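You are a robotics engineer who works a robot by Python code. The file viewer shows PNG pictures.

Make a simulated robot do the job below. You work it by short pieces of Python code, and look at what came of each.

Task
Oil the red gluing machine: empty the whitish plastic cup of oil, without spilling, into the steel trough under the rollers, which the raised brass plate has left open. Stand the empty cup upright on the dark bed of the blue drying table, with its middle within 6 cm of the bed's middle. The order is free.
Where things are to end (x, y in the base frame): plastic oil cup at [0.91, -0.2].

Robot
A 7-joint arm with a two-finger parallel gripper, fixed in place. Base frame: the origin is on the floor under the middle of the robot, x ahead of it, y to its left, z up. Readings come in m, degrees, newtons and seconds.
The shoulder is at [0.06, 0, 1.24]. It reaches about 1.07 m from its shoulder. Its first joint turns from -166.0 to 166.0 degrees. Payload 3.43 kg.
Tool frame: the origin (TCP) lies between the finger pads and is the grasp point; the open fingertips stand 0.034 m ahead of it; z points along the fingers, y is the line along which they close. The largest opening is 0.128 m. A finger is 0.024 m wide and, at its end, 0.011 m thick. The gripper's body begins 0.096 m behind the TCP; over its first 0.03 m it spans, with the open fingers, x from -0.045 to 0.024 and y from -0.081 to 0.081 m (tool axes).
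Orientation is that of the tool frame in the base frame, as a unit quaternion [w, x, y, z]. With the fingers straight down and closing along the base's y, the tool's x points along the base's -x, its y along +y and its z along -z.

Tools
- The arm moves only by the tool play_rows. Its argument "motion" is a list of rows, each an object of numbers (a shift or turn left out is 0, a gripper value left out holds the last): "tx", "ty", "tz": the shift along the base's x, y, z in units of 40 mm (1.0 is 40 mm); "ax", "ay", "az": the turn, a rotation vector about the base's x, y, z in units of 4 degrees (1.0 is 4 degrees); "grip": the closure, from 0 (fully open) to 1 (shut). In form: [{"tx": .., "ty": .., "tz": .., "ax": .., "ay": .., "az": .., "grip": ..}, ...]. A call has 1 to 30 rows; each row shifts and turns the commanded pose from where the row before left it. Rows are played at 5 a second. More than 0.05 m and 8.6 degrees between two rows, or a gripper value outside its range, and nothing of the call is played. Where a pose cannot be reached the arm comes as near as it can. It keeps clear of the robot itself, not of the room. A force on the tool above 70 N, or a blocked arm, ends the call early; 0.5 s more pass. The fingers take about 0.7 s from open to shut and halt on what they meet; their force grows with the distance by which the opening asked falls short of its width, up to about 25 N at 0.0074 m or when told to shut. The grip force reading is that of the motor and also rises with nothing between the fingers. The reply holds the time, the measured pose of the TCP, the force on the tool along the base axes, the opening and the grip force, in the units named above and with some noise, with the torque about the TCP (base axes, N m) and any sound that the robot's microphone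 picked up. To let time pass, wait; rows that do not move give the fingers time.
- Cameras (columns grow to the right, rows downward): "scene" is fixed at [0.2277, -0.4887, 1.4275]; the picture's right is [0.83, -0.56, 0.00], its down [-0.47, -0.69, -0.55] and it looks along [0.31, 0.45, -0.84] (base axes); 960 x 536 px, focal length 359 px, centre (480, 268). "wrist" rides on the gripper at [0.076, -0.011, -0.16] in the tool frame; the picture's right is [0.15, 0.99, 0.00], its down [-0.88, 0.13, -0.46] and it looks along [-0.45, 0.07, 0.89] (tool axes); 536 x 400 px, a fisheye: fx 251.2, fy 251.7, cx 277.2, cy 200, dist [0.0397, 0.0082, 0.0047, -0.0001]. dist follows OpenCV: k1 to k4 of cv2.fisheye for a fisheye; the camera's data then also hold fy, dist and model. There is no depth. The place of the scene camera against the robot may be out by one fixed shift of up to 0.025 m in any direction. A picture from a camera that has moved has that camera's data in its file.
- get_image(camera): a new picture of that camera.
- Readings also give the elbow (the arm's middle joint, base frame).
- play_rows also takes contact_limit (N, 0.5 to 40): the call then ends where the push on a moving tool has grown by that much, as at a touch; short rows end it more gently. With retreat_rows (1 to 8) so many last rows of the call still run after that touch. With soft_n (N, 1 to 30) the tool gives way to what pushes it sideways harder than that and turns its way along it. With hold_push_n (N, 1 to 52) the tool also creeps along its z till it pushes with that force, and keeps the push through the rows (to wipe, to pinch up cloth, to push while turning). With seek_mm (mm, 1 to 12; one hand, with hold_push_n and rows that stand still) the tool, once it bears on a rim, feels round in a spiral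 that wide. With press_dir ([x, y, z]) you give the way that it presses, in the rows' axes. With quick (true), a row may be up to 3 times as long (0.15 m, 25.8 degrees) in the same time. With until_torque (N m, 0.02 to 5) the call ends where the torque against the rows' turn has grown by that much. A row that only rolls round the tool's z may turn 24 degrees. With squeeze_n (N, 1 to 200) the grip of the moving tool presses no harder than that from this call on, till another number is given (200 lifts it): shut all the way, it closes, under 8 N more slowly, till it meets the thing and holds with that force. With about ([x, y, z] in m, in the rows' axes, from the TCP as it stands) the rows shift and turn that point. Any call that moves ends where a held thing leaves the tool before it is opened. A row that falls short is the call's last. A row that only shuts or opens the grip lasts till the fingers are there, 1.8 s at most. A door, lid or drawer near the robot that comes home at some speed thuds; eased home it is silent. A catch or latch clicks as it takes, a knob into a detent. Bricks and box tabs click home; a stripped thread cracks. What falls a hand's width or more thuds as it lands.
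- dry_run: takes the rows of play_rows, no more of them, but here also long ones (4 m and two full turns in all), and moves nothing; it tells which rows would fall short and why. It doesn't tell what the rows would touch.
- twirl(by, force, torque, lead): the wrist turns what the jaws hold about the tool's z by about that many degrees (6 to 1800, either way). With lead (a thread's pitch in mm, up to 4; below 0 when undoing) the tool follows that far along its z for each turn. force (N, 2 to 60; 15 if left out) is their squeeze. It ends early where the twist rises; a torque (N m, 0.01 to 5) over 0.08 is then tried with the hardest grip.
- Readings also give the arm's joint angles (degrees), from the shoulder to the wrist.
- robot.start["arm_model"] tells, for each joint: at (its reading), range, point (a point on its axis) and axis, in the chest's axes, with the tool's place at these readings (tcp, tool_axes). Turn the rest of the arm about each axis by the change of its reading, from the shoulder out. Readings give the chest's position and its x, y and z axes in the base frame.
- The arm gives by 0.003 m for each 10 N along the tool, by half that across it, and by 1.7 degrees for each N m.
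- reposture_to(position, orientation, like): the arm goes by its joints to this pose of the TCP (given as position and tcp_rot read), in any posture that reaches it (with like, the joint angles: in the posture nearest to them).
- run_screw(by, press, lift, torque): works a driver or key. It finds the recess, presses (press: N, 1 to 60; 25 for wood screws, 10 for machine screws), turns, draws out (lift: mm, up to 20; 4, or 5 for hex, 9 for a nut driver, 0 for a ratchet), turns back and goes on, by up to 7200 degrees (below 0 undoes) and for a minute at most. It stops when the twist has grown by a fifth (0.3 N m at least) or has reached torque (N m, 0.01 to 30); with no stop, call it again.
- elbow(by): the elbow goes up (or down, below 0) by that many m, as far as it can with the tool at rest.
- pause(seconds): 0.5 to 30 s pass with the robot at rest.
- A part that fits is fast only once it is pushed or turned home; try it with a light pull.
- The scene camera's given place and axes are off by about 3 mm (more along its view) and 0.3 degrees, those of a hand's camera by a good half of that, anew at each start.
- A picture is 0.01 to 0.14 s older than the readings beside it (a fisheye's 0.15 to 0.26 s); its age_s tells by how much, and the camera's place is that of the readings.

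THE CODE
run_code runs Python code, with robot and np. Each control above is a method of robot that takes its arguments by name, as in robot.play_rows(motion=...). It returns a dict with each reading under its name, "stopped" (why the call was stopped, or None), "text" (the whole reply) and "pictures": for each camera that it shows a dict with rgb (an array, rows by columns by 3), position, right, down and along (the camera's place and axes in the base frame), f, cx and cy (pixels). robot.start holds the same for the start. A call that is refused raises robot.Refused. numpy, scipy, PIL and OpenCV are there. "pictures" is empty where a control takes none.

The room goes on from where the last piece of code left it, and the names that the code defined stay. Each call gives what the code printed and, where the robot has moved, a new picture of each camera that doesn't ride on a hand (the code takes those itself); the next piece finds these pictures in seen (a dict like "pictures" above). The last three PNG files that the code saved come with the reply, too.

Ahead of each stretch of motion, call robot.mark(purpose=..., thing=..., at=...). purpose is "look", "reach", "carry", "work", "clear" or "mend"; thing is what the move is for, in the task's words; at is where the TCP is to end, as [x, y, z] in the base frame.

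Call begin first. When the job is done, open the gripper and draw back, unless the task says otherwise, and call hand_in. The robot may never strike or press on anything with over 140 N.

Request:
begin()

```text
The code runs in /workdir/runs/start0.
t: 0.0
position: [0.3597, -0.3271, 1.2162]
tcp_rot: [0.0, 0.0, 1.0, 0.0]
contact_force: [0.1, -0.5, 0.7]
ft_torque: [-0.02, 0.03, -0.03]
finger_gap: 0.1281
grip_force: 0.1
joint angles: [-7.5, 102.0, 65.0, 117.0, -112.8, -105.9, -115.4]
elbow: [0.4837, 0.0211, 1.3482]
chest position: [0.0597, 0.001, 1.2389]
chest axes: [[1.0, 0.0002, 0.0001], [-0.0002, 1.0, 0.0], [-0.0001, 0.0, 1.0]]
at 0 s; pictures: scene
```

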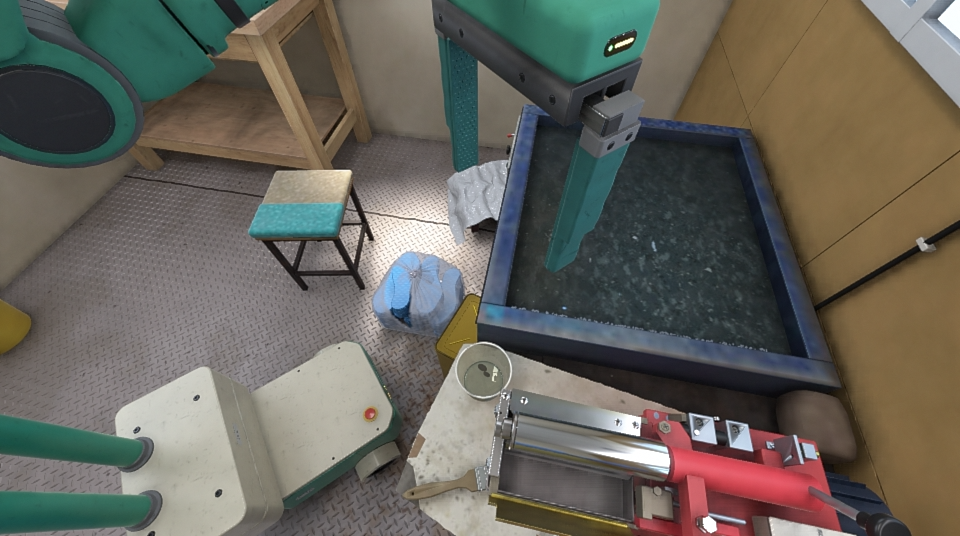

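```python
from PIL import Image
import cv2
s=robot.start
print({k:v for k,v in s.items() if k not in('pictures',)})
for k,p in s['pictures'].items(): print(k,{a:b for a,b in p.items() if a!='rgb'})
w=robot.get_image(camera='wrist')
print({k:v for k,v in w.items() if k!='pictures'})
W0=w['pictures']['wrist']
print({a:b for a,b in W0.items() if a!='rgb'})
S0=s['pictures']['scene']
Image.fromarray(W0['rgb']).resize((1072,800),Image.LANCZOS).save('w0.png')
Image.fromarray(S0['rgb'][300:536,380:700]).resize((1280,944),Image.LANCZOS).save('s0.png')
Image.fromarray(S0['rgb']).resize((1920,1072),Image.LANCZOS).save('s0full.png')
```

```text
{'stopped': None, 'text': 't: 0.0\nposition: [0.3597, -0.3271, 1.2162]\ntcp_rot: [0.0, 0.0, 1.0, 0.0]\ncontact_force: [0.1, -0.5, 0.7]\nft_torque: [-0.02, 0.03, -0.03]\nfinger_gap: 0.1281\ngrip_force: 0.1\njoint angles: [-7.5, 102.0, 65.0, 117.0, -112.8, -105.9, -115.4]\nelbow: [0.4837, 0.0211, 1.3482]\nchest position: [0.0597, 0.001, 1.2389]\nchest axes: [[1.0, 0.0002, 0.0001], [-0.0002, 1.0, 0.0], [-0.0001, 0.0, 1.0]]', 't': 0.0, 'position': [0.3597, -0.3271, 1.2162], 'tcp_rot': [0.0, 0.0, 1.0, 0.0], 'contact_force': [0.1, -0.5, 0.7], 'ft_torque': [-0.02, 0.03, -0.03], 'finger_gap': 0.1281, 'grip_force': 0.1, 'joint angles': [-7.5, 102.0, 65.0, 117.0, -112.8, -105.9, -115.4], 'elbow': [0.4837, 0.0211, 1.3482], 'chest position': [0.0597, 0.001, 1.2389], 'chest axes': [[1.0, 0.0002, 0.0001], [-0.0002, 1.0, 0.0], [-0.0001, 0.0, 1.0]], 'arm_model': {'at': [-7.48, 101.95, 64.98, 117.03, -112.79, -105.92, -115.45], 'range': [[-164.0, 164.0], [-84.0, 124.0], [-147.0, 147.0], [2.0, 147.0], [-164.0, 164.0], [-115.0, 115.0], [-172.0, 172.0]], 'point': [[0.0001, 0.0, 0.1002], [0.0001, 0.0, 0.0002], [0.1265, 0.0166, 0.0271], [0.4229, 0.0185, 0.1069],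 [0.4076, -0.1008, 0.1559], [0.2993, -0.3283, 0.2278], [0.2993, -0.3283, 0.1578]], 'axis': [[-0.0001, 0.0, -1.0], [0.1302, -0.9915, 0.0], [0.97, 0.1274, 0.207], [0.241, -0.395, -0.8865], [-0.4131, -0.8683, 0.2746], [-0.903, 0.4296, -0.0001], [-0.0001, -0.0003, -1.0]], 'slides': [False, False, False, False, False, False, False], 'tcp': [0.2993, -0.3284, -0.0232], 'tool_axes': [[-1.0, -0.0001, 0.0001], [-0.0001, 1.0, -0.0003], [-0.0001, -0.0003, -1.0]]}}
scene {'position': array([ 0.2277, -0.4887,  1.4275]), 'right': array([ 0.8293, -0.5587,  0.    ]), 'down': array([-0.468 , -0.6947, -0.5462]), 'along': array([ 0.3052,  0.453 , -0.8377]), 'f': 358.8, 'cx': 480.0, 'cy': 268.0, 'age_s': 0.093}
wrist {'position': array([ 0.2838, -0.3384,  1.3768]), 'right': array([-1.464e-01,  9.892e-01, -9.000e-04]), 'down': array([0.8805, 0.1307, 0.4557]), 'along': array([ 0.4509,  0.066 , -0.8901]), 'f': 251.2, 'cx': 277.2, 'cy': 200.0, 'fy': 251.7, 'dist': array([ 0.0397,  0.0082,  0.0047, -0.0001]), 'model': 'fisheye', 'age_s': 0.17}
{'stopped': None, 'text': 'taken', 'taken': ''}
{'position': array([ 0.2838, -0.3384,  1.3768]), 'right': array([-1.464e-01,  9.892e-01, -9.000e-04]), 'down': array([0.8805, 0.1307, 0.4557]), 'along': array([ 0.4509,  0.066 , -0.8901]), 'f': 251.2, 'cx': 277.2, 'cy': 200.0, 'fy': 251.7, 'dist': array([ 0.0397,  0.0082,  0.0047, -0.0001]), 'model': 'fisheye', 'age_s': 0.17}
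at 0 s; pictures: w0.png, s0.png, s0full.png
```

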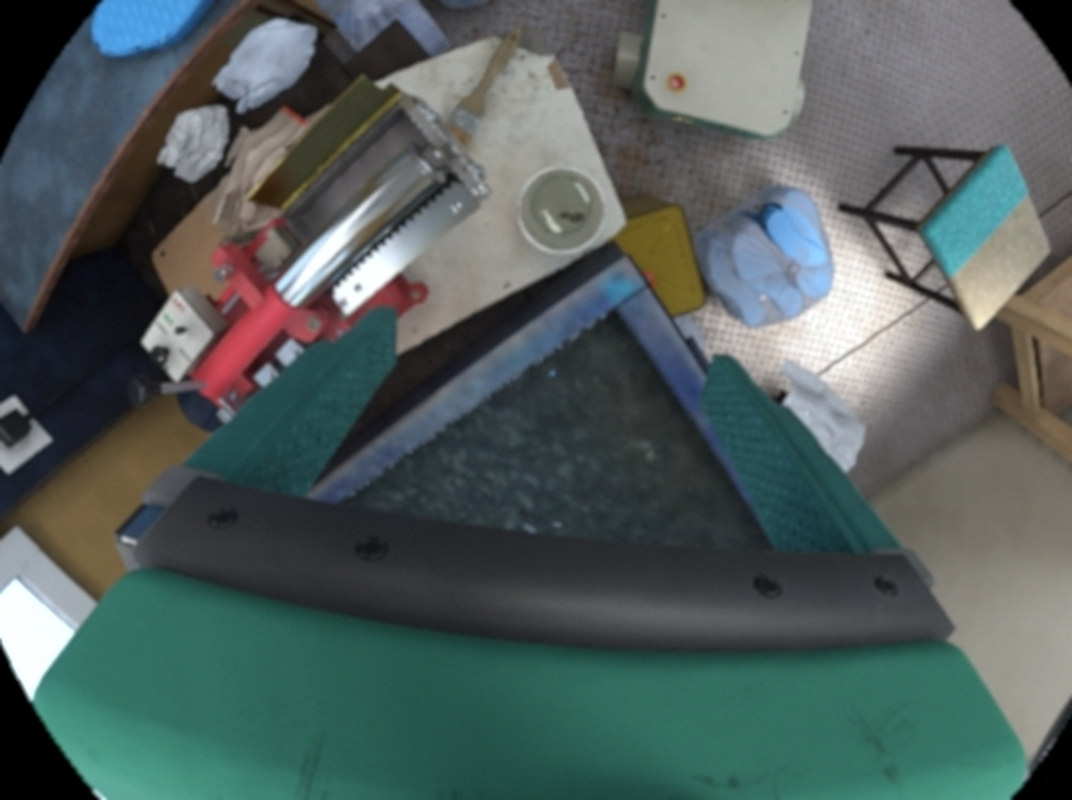

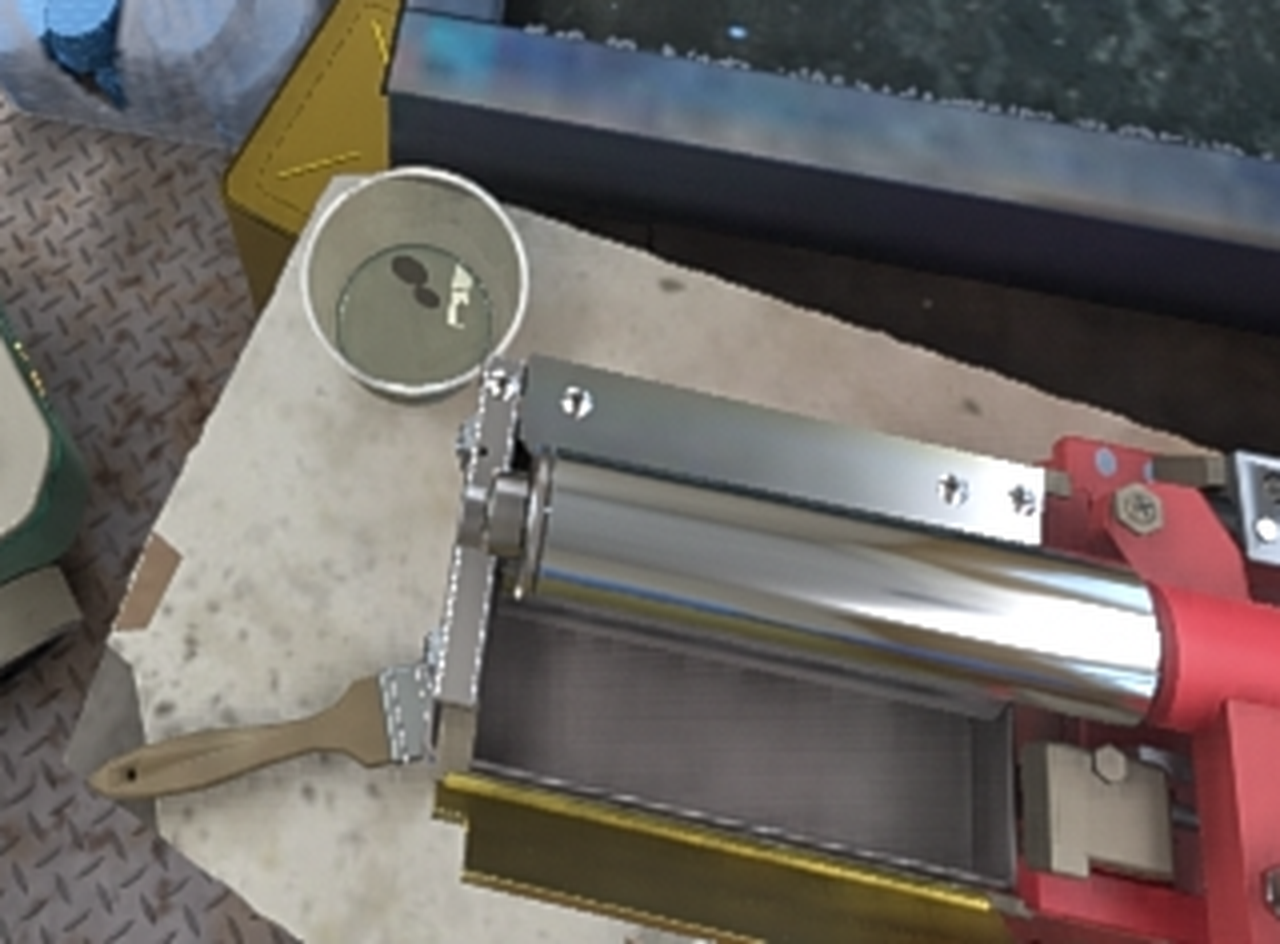

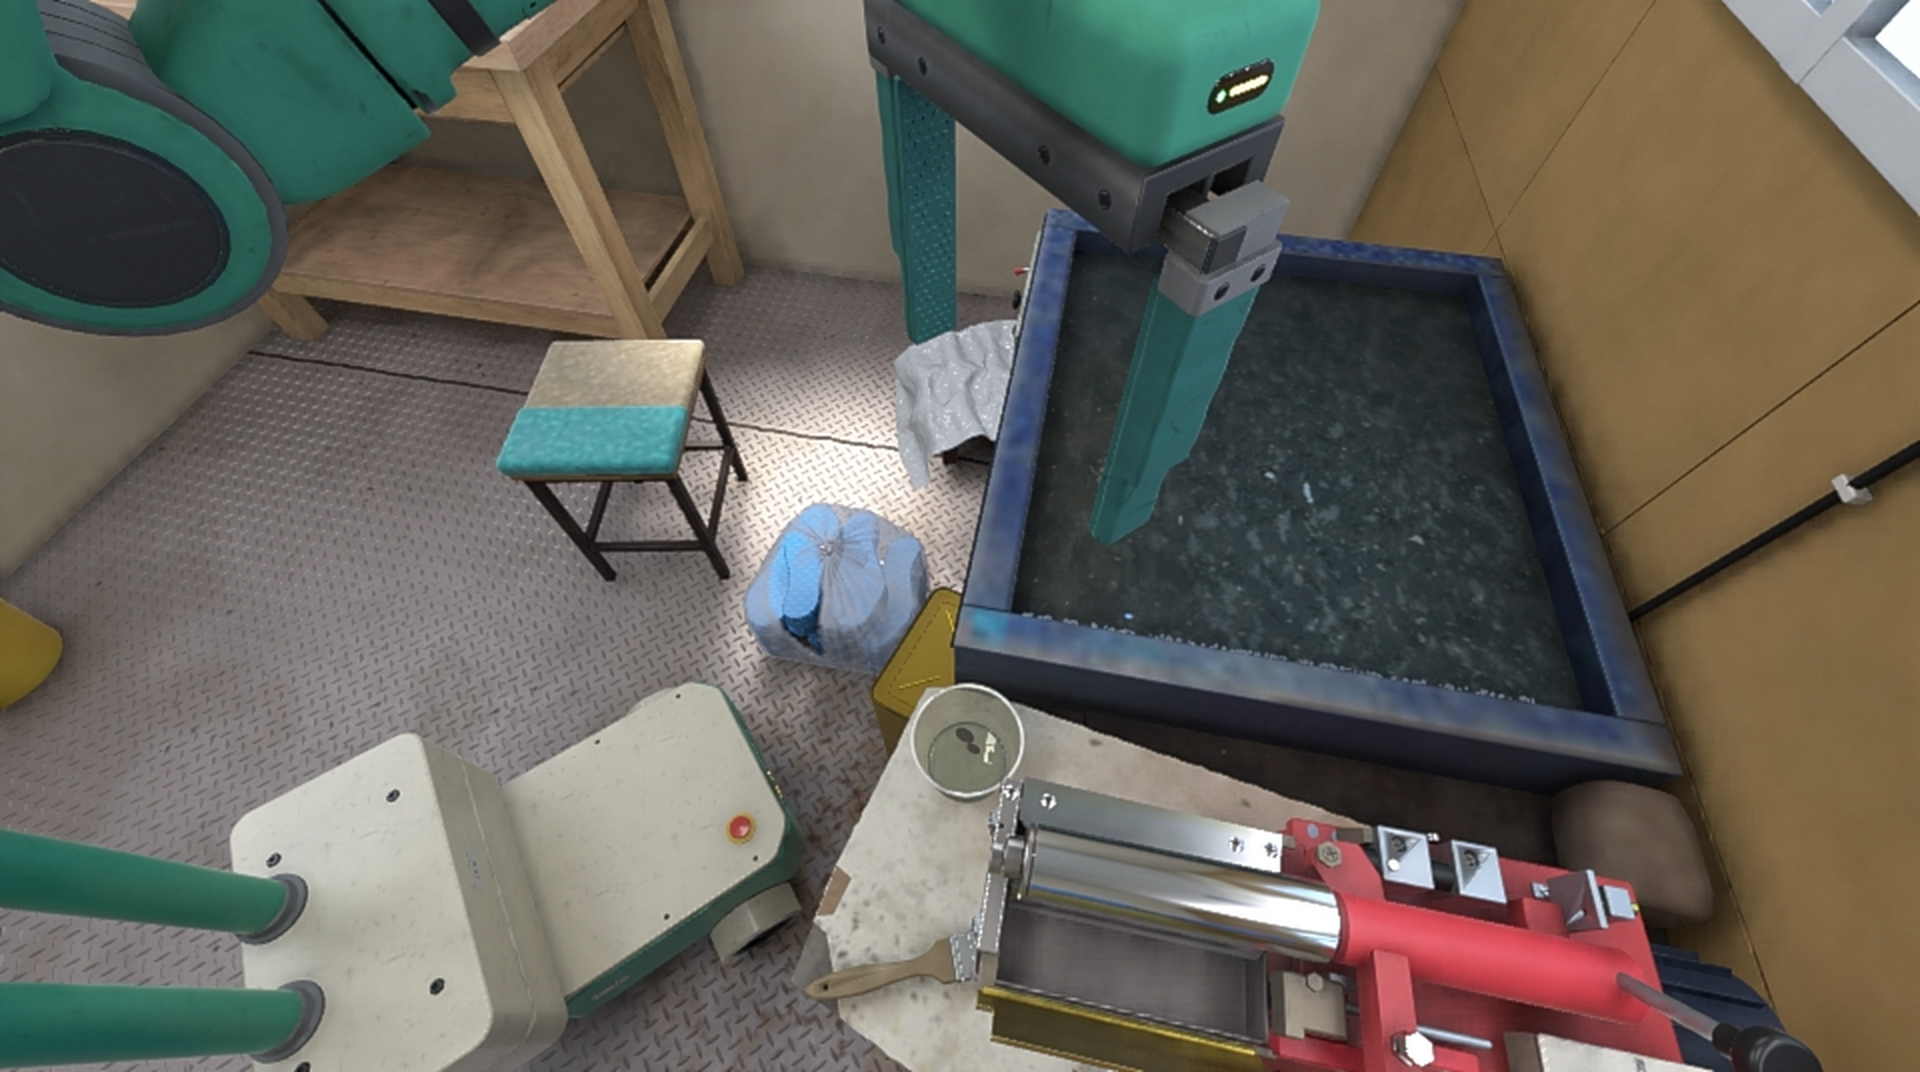

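```python
from scipy.spatial.transform import Rotation as Rot
from scipy.optimize import least_squares
from PIL import ImageDraw
def ray(C,u,v):
    if C.get('model')=='fisheye':
        x=(u-C['cx'])/C['f']; y=(v-C['cy'])/C['fy']
        td=np.hypot(x,y); k=C['dist']; t=td
        for i in range(20):
            f=t*(1+k[0]*t**2+k[1]*t**4+k[2]*t**6+k[3]*t**8)-td
            t-=f/(1+3*k[0]*t**2+5*k[1]*t**4+7*k[2]*t**6+9*k[3]*t**8)
        s=np.sin(t)/max(td,1e-9)
        d=np.array([x*s,y*s,np.cos(t)])
    else:
        d=np.array([(u-C['cx'])/C['f'],(v-C['cy'])/C['f'],1.])
    D=d[0]*np.array(C['right'])+d[1]*np.array(C['down'])+d[2]*np.array(C['along'])
    return np.array(C['position'],float),D/np.linalg.norm(D)
def proj(C,P):
    P=np.atleast_2d(P)-np.array(C['position'])
    x=P@np.array(C['right']);y=P@np.array(C['down']);z=P@np.array(C['along'])
    if C.get('model')=='fisheye':
        r=np.hypot(x,y);t=np.arctan2(r,z);k=C['dist']
        td=t*(1+k[0]*t**2+k[1]*t**4+k[2]*t**6+k[3]*t**8)
        return np.c_[C['cx']+C['f']*td*x/np.maximum(r,1e-9),C['cy']+C['fy']*td*y/np.maximum(r,1e-9)]
    return np.c_[C['cx']+C['f']*x/z,C['cy']+C['f']*y/z]
def tri(*obs):
    A=np.zeros((3,3));b=np.zeros(3);R=[]
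    for C,u,v in obs:
        o,d=ray(C,u,v);M=np.eye(3)-np.outer(d,d);A+=M;b+=M@o;R.append((o,M))
    P=np.linalg.solve(A,b)
    return P.round(4),[round(float(np.linalg.norm(M@(P-o))),4) for o,M in R]
def onz(C,u,v,z):
    o,d=ray(C,u,v);return o+d*(z-o[2])/d[2]
def crop(C,box,sc,name,pts=None,lines=None,grid=True,gamma=1):
    x0,y0,x1,y1=box
    a=C['rgb'][y0:y1,x0:x1]
    if gamma!=1: a=(255*(a/255.)**gamma).astype(np.uint8)
    im=Image.fromarray(a).resize(((x1-x0)*sc,(y1-y0)*sc),Image.BICUBIC)
    d=ImageDraw.Draw(im)
    T=lambda p:((p[0]-x0+.5)*sc,(p[1]-y0+.5)*sc)
    if grid:
        st=10 if sc>=5 else 20
        for x in range((x0//st+1)*st,x1,st):
            X=T((x,0))[0]; d.line([(X,0),(X,8)],fill='yellow'); d.text((X-8,10),str(x),fill='yellow')
        for y in range((y0//st+1)*st,y1,st):
            Y=T((0,y))[1]; d.line([(0,Y),(8,Y)],fill='yellow'); d.text((10,Y-5),str(y),fill='yellow')
    if pts is not None:
        for p in proj(C,pts):
            X,Y=T(p); d.ellipse([X-2,Y-2,X+2,Y+2],fill='red')
    if lines is not None:
        for L in lines:
            d.line([T(p) for p in proj(C,L)],fill='lime',width=1)
    im.save(name)
def avgimg(cam,n=6):
    L=[robot.get_image(camera=cam)['pictures'][cam] for i in range(n)]
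    C=dict(L[-1]); C['rgb']=np.mean([l['rgb'] for l in L],0).round().astype(np.uint8)
    for k in('position','right','down','along'): C[k]=np.mean([l[k] for l in L],0)
    return C
W0=avgimg('wrist');S0=avgimg('scene')
print(W0['position'],W0['along'])
crop(W0,(110,10,330,170),6,'w0.png')
crop(S0,(440,330,680,536),5,'s0.png')
tcp=np.array(s['position'])
pts=[tcp+[dx,sy*(0.064+dy),-0.034] for dx in(-.012,.012) for sy in(-1,1) for dy in (0,0.011)]
crop(S0,(420,100,660,300),5,'s1.png',pts=np.array(pts))
```

```text
[ 0.2838 -0.3384  1.3768] [ 0.4509  0.066  -0.8901]
at 0 s; pictures: w0.png, s0.png, s1.png
```

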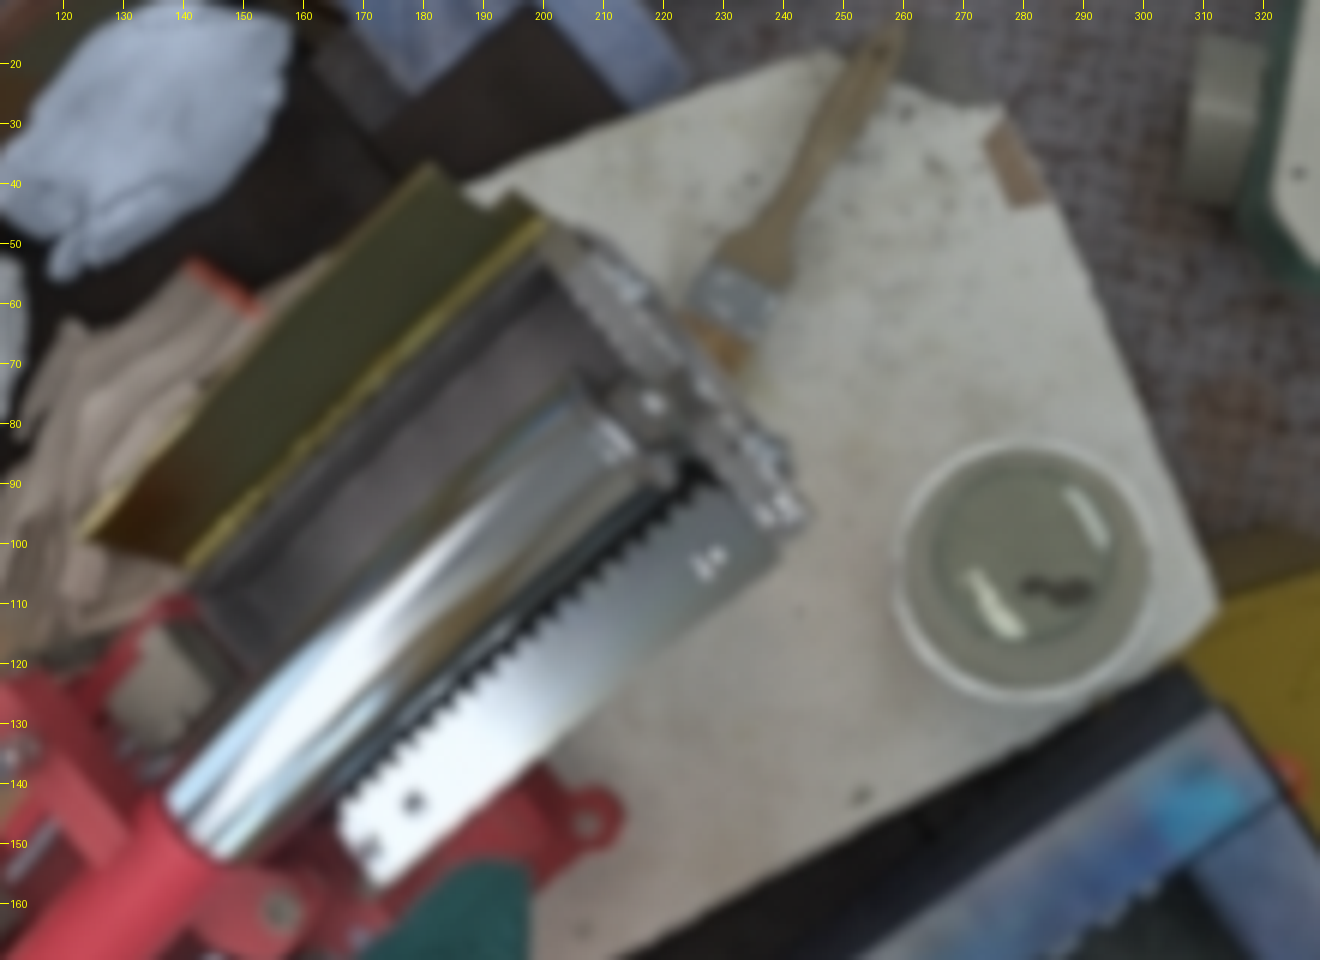

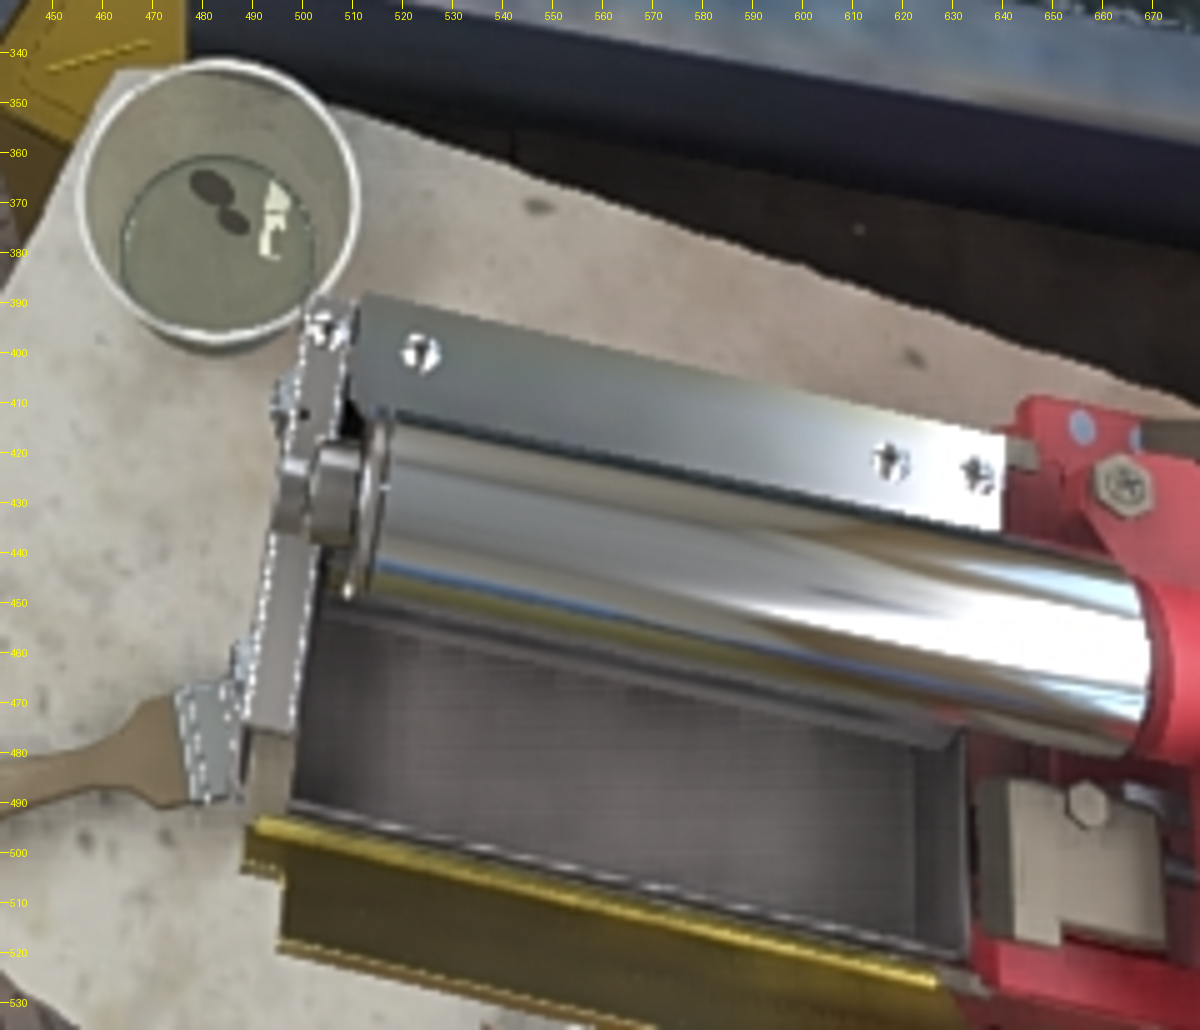

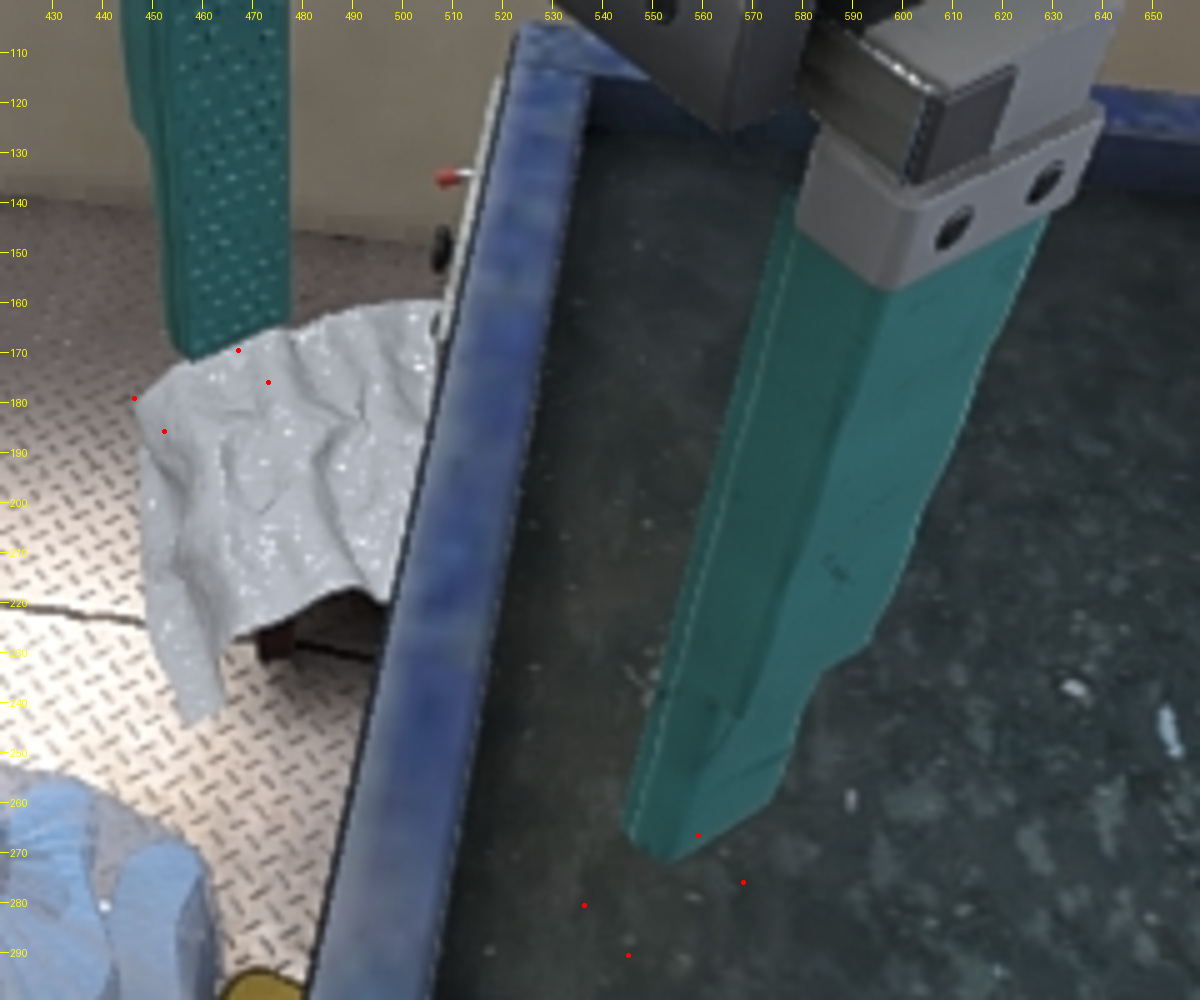

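```python
fing=[(tcp+[-.012,.064,-.034],(457.6,172)),(tcp+[.012,.064,-.034],(477.5,164)),(tcp+[-.012,.075,-.034],(452.5,167)),
(tcp+[-.012,-.064,-.034],(543.7,265)),(tcp+[-.012,-.075,-.034],(552.3,273)),(tcp+[.012,-.075,-.034],(574.3,260))]
cor={'scr1':((523.7,400.2),(227.5,103.2)),'scr2':((617.5,421.7),(178.3,143.2)),'scr3':((635,424.3),(171,151)),'hex':((664.3,426.6),(156,161.3)),
'scr0':((504.5,395.3),(239,95)),'spot':((547,370.7),(253,142)),'spot2':((622,401),(206.5,164.5)),'tcorner':((462,343.5),(312.7,110.3)),
'cup':((483.3,369.8),(279.8,104.5)),'brush':((412.3,493.3),(256,17.5)),'brass':((495.3,519.5),(181,36.5)),'notch':((488,503.5),(195,41.3)),'estop':((370,413.7),(338,41)),
'bluecorner':((477,322.5),(312,127)),'trough_nl':((498,490),(200,52)),'trough_nr':((632.5,521),(142,108))}
def adj(C,p):
    D=dict(C);R=Rot.from_rotvec(p[3:6]).as_matrix()
    D['position']=C['position']+p[:3]
    for k in('right','down','along'):D[k]=R@C[k]
    return D
def res(p):
    S=adj(S0,p[:6]);W=adj(W0,p[6:12]);r=[]
    for P,uv in fing: r+=list((proj(S,P)[0]-uv)/1.0)
    for k,(a,b) in cor.items():
        o1,d1=ray(S,*a);o2,d2=ray(W,*b);n=np.cross(o2-o1,d1);n/=np.linalg.norm(n)
        r.append(n@d2*251/0.7)
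    r+=list(p[:3]/0.02)+list(p[3:6]/np.radians(.3))+list(p[6:9]/.002)+list(p[9:12]/np.radians(.2))
    return np.array(r)
f=least_squares(res,np.zeros(12),loss='soft_l1');print(f.x.round(4),f.fun.round(1))
SC=adj(S0,f.x[:6]);WC=adj(W0,f.x[6:])
for k,(a,b) in cor.items(): print(k,tri((SC,*a),(WC,*b)))
```

```text
[-0.0126 -0.0064 -0.0046 -0.0008 -0.0014 -0.0042 -0.001  -0.0001 -0.0027
  0.0001  0.0016  0.0003] [ 0.5  1.2  1.2 -0.2 -0.4 -0.2 -0.7 -0.7 -0.4  0.9  0.2 -0.1  0.  -0.5
 -1.1 -0.3 -0.6 -0.  -0.5 -0.2 -0.3  0.9  0.7 -0.6  0.2  0.7  0.5  1.
 -0.6 -0.3 -0.2 -0.2 -0.3 -0.8 -0.5 -0.1 -1.4  0.   0.5  0.1]
scr1 (array([ 0.339 , -0.4283,  0.8769]), [0.0, 0.0])
scr2 (array([ 0.4306, -0.5263,  0.8793]), [0.0004, 0.0004])
scr3 (array([ 0.4488, -0.5427,  0.8798]), [0.0008, 0.0008])
hex (array([ 0.4634, -0.5632,  0.9137]), [0.0002, 0.0002])
scr0 (array([ 0.3201, -0.4072,  0.878 ]), [0.0004, 0.0004])
spot (array([ 0.4658, -0.3823,  0.6639]), [0.0, 0.0])
spot2 (array([ 0.5522, -0.516 ,  0.6647]), [0.0005, 0.0005])
tcorner (array([ 0.3497, -0.2283,  0.6602]), [0.0002, 0.0002])
cup (array([ 0.3411, -0.3236,  0.7391]), [0.0003, 0.0003])
brush (array([ 0.1241, -0.4178,  0.6781]), [0.0009, 0.0009])
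brass (array([ 0.2205, -0.5193,  0.9159]), [0.0005, 0.0005])
notch (array([ 0.2237, -0.5027,  0.8832]), [0.0004, 0.0004])
estop (array([ 0.0585, -0.1021,  0.205 ]), [0.0003, 0.0003])
bluecorner (array([ 0.3854, -0.2346,  0.739 ]), [0.0006, 0.0006])
trough_nl (array([ 0.2429, -0.4978,  0.861 ]), [0.0004, 0.0004])
trough_nr (array([ 0.365 , -0.6218,  0.8619]), [0.0008, 0.0008])
at 0 s; pictures: none, as the robot has not moved
```

```python
crop(S0,(445,332,525,412),12,'s0.png')
crop(W0,(248,72,312,136),15,'w0.png')
crop(S0,(460,90,860,410),3,'s1.png',gamma=0.6)
```

```text
at 0 s; pictures: s0.png, w0.png, s1.png
```

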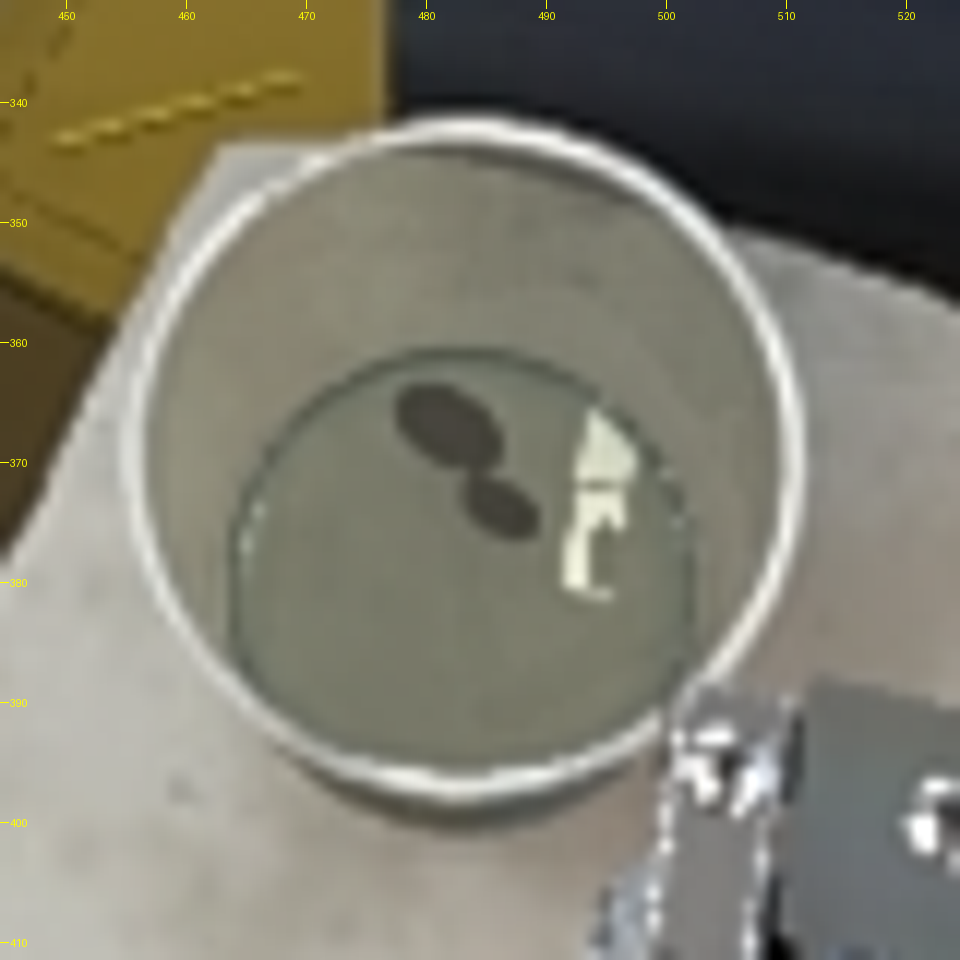

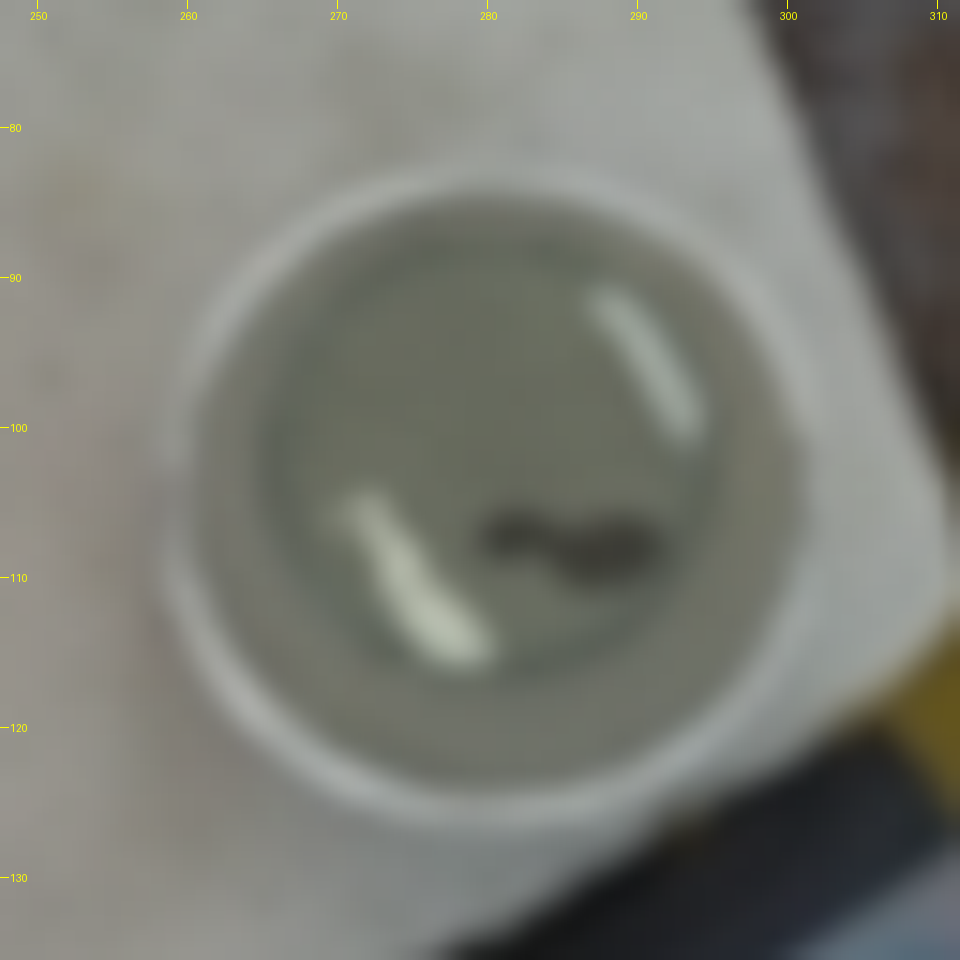

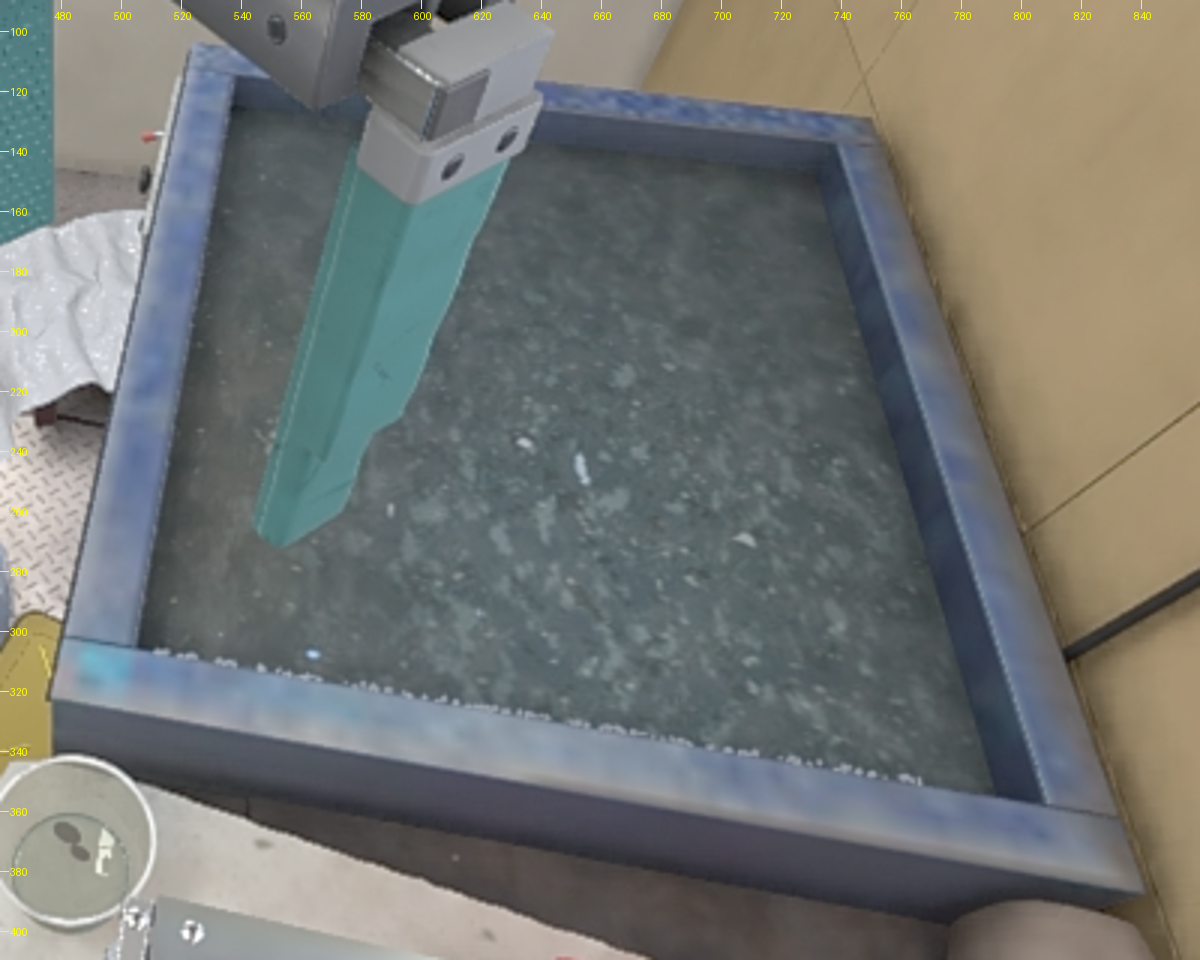

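```python
def px(box,sc,L): return [(box[0]+x/sc-.5,box[1]+y/sc-.5) for x,y in L]
rimS=px((445,332),12,[(465,128),(793,455),(460,785),(134,450),(235,220),(700,222),(228,685),(715,668)])
rimW=px((248,72),15,[(490,178),(812,495),(490,810),(172,495),(262,272),(265,720),(712,720),(718,272)])
oilS=px((445,332),12,[(462,353),(234,585),(692,585),(300,420),(625,420)])
oilW=px((248,72),15,[(490,245),(268,460),(712,460),(490,680)])
def fitc(obs,z=None):
    def r(p):
        zz=p[2] if z is None else z
        out=[]
        for C,L in obs:
            for q in L:
                P=onz(C,*q,zz); out.append((np.hypot(*(P[:2]-p[:2]))-p[3])/np.linalg.norm(P-C['position'])*C['f'])
        return out
    f=least_squares(r,[.34,-.32,.74,.05]);return f.x.round(4),np.std(f.fun).round(2)
print(fitc([(SC,rimS),(WC,rimW)]),fitc([(SC,oilS),(WC,oilW)]))
for z in(.735,.745,.755,.765): print(z,fitc([(SC,rimS)],z),fitc([(WC,rimW)],z))
for z in(.66,.67,.68): print(z,fitc([(SC,oilS)],z),fitc([(WC,oilW)],z), onz(SC,*px((445,332),12,[(460,832)])[0],z))
B=px((460,90),3,[(50,698),(1143,893),(872,118),(192,43)])
for z in(.72,.74,.76,.78):
    P=np.array([onz(SC,*b,z) for b in B]);print(z,P.round(3).tolist(),P.mean(0).round(3))
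top,bot=px((460,90),3,[(836,143),(818,174)])
T=onz(SC,*top,.74);o,d=ray(SC,*bot);t=np.linalg.norm(T[:2]-o[:2])/np.linalg.norm(d[:2]);print(T,o+t*d)
print('speck',tri((SC,*px((460,90),3,[(313,654)])[0]),(WC,275.7,186)))
crop(W0,(200,110,360,280),6,'w0.png',gamma=.7)
crop(W0,(50,80,200,230),6,'w1.png',gamma=.8)
crop(S0,(620,390,920,536),4,'s1.png',gamma=0.8)
```

```text
(array([ 0.341 , -0.3227,  0.746 ,  0.0524]), np.float64(0.13)) (array([ 0.3424, -0.3217,  0.6645,  0.0403]), np.float64(0.1))
0.735 (array([ 0.3431, -0.3199,  0.74  ,  0.0533]), np.float64(0.14)) (array([ 0.342 , -0.3225,  0.7401,  0.0531]), np.float64(0.07))
0.745 (array([ 0.3412, -0.3225,  0.74  ,  0.0525]), np.float64(0.14)) (array([ 0.3411, -0.3227,  0.74  ,  0.0523]), np.float64(0.07))
0.755 (array([ 0.3393, -0.325 ,  0.74  ,  0.0518]), np.float64(0.14)) (array([ 0.3402, -0.323 ,  0.74  ,  0.0514]), np.float64(0.07))
0.765 (array([ 0.3375, -0.3276,  0.7425,  0.051 ]), np.float64(0.14)) (array([ 0.3392, -0.3232, -0.1366,  0.0506]), np.float64(0.07))
0.66 (array([ 0.3433, -0.3204,  0.7537,  0.0403]), np.float64(0.03)) (array([ 0.3428, -0.3216,  0.74  ,  0.0409]), np.float64(0.05)) [ 0.3183948  -0.35574228  0.66      ]
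0.67 (array([ 0.3416, -0.3227,  0.7408,  0.0397]), np.float64(0.03)) (array([ 0.342 , -0.3219, -0.1364,  0.0403]), np.float64(0.05)) [ 0.31704084 -0.35756908  0.67      ]
0.68 (array([ 0.3399, -0.325 ,  0.74  ,  0.0392]), np.float64(0.03)) (array([ 0.3411, -0.3221,  0.74  ,  0.0397]), np.float64(0.05)) [ 0.31568687 -0.35939588  0.68      ]
0.72 [[0.39, -0.226, 0.72], [0.894, -0.733, 0.72], [1.468, -0.161, 0.72], [0.961, 0.342, 0.72]] [ 0.928 -0.194  0.72 ]
0.74 [[0.385, -0.234, 0.74], [0.875, -0.726, 0.74], [1.432, -0.171, 0.74], [0.94, 0.319, 0.74]] [ 0.908 -0.203  0.74 ]
0.76 [[0.38, -0.241, 0.76], [0.856, -0.719, 0.76], [1.397, -0.18, 0.76], [0.919, 0.295, 0.76]] [ 0.888 -0.211  0.76 ]
0.78 [[0.375, -0.249, 0.78], [0.836, -0.712, 0.78], [1.361, -0.19, 0.78], [0.898, 0.271, 0.78]] [ 0.867 -0.22   0.78 ]
[ 1.36680815 -0.17437706  0.74      ] [ 1.36764066 -0.17738173  0.70430696]
speck (array([ 0.5771, -0.2995,  0.7013]), [0.0004, 0.0004])
at 0 s; pictures: w0.png, w1.png, s1.png
```

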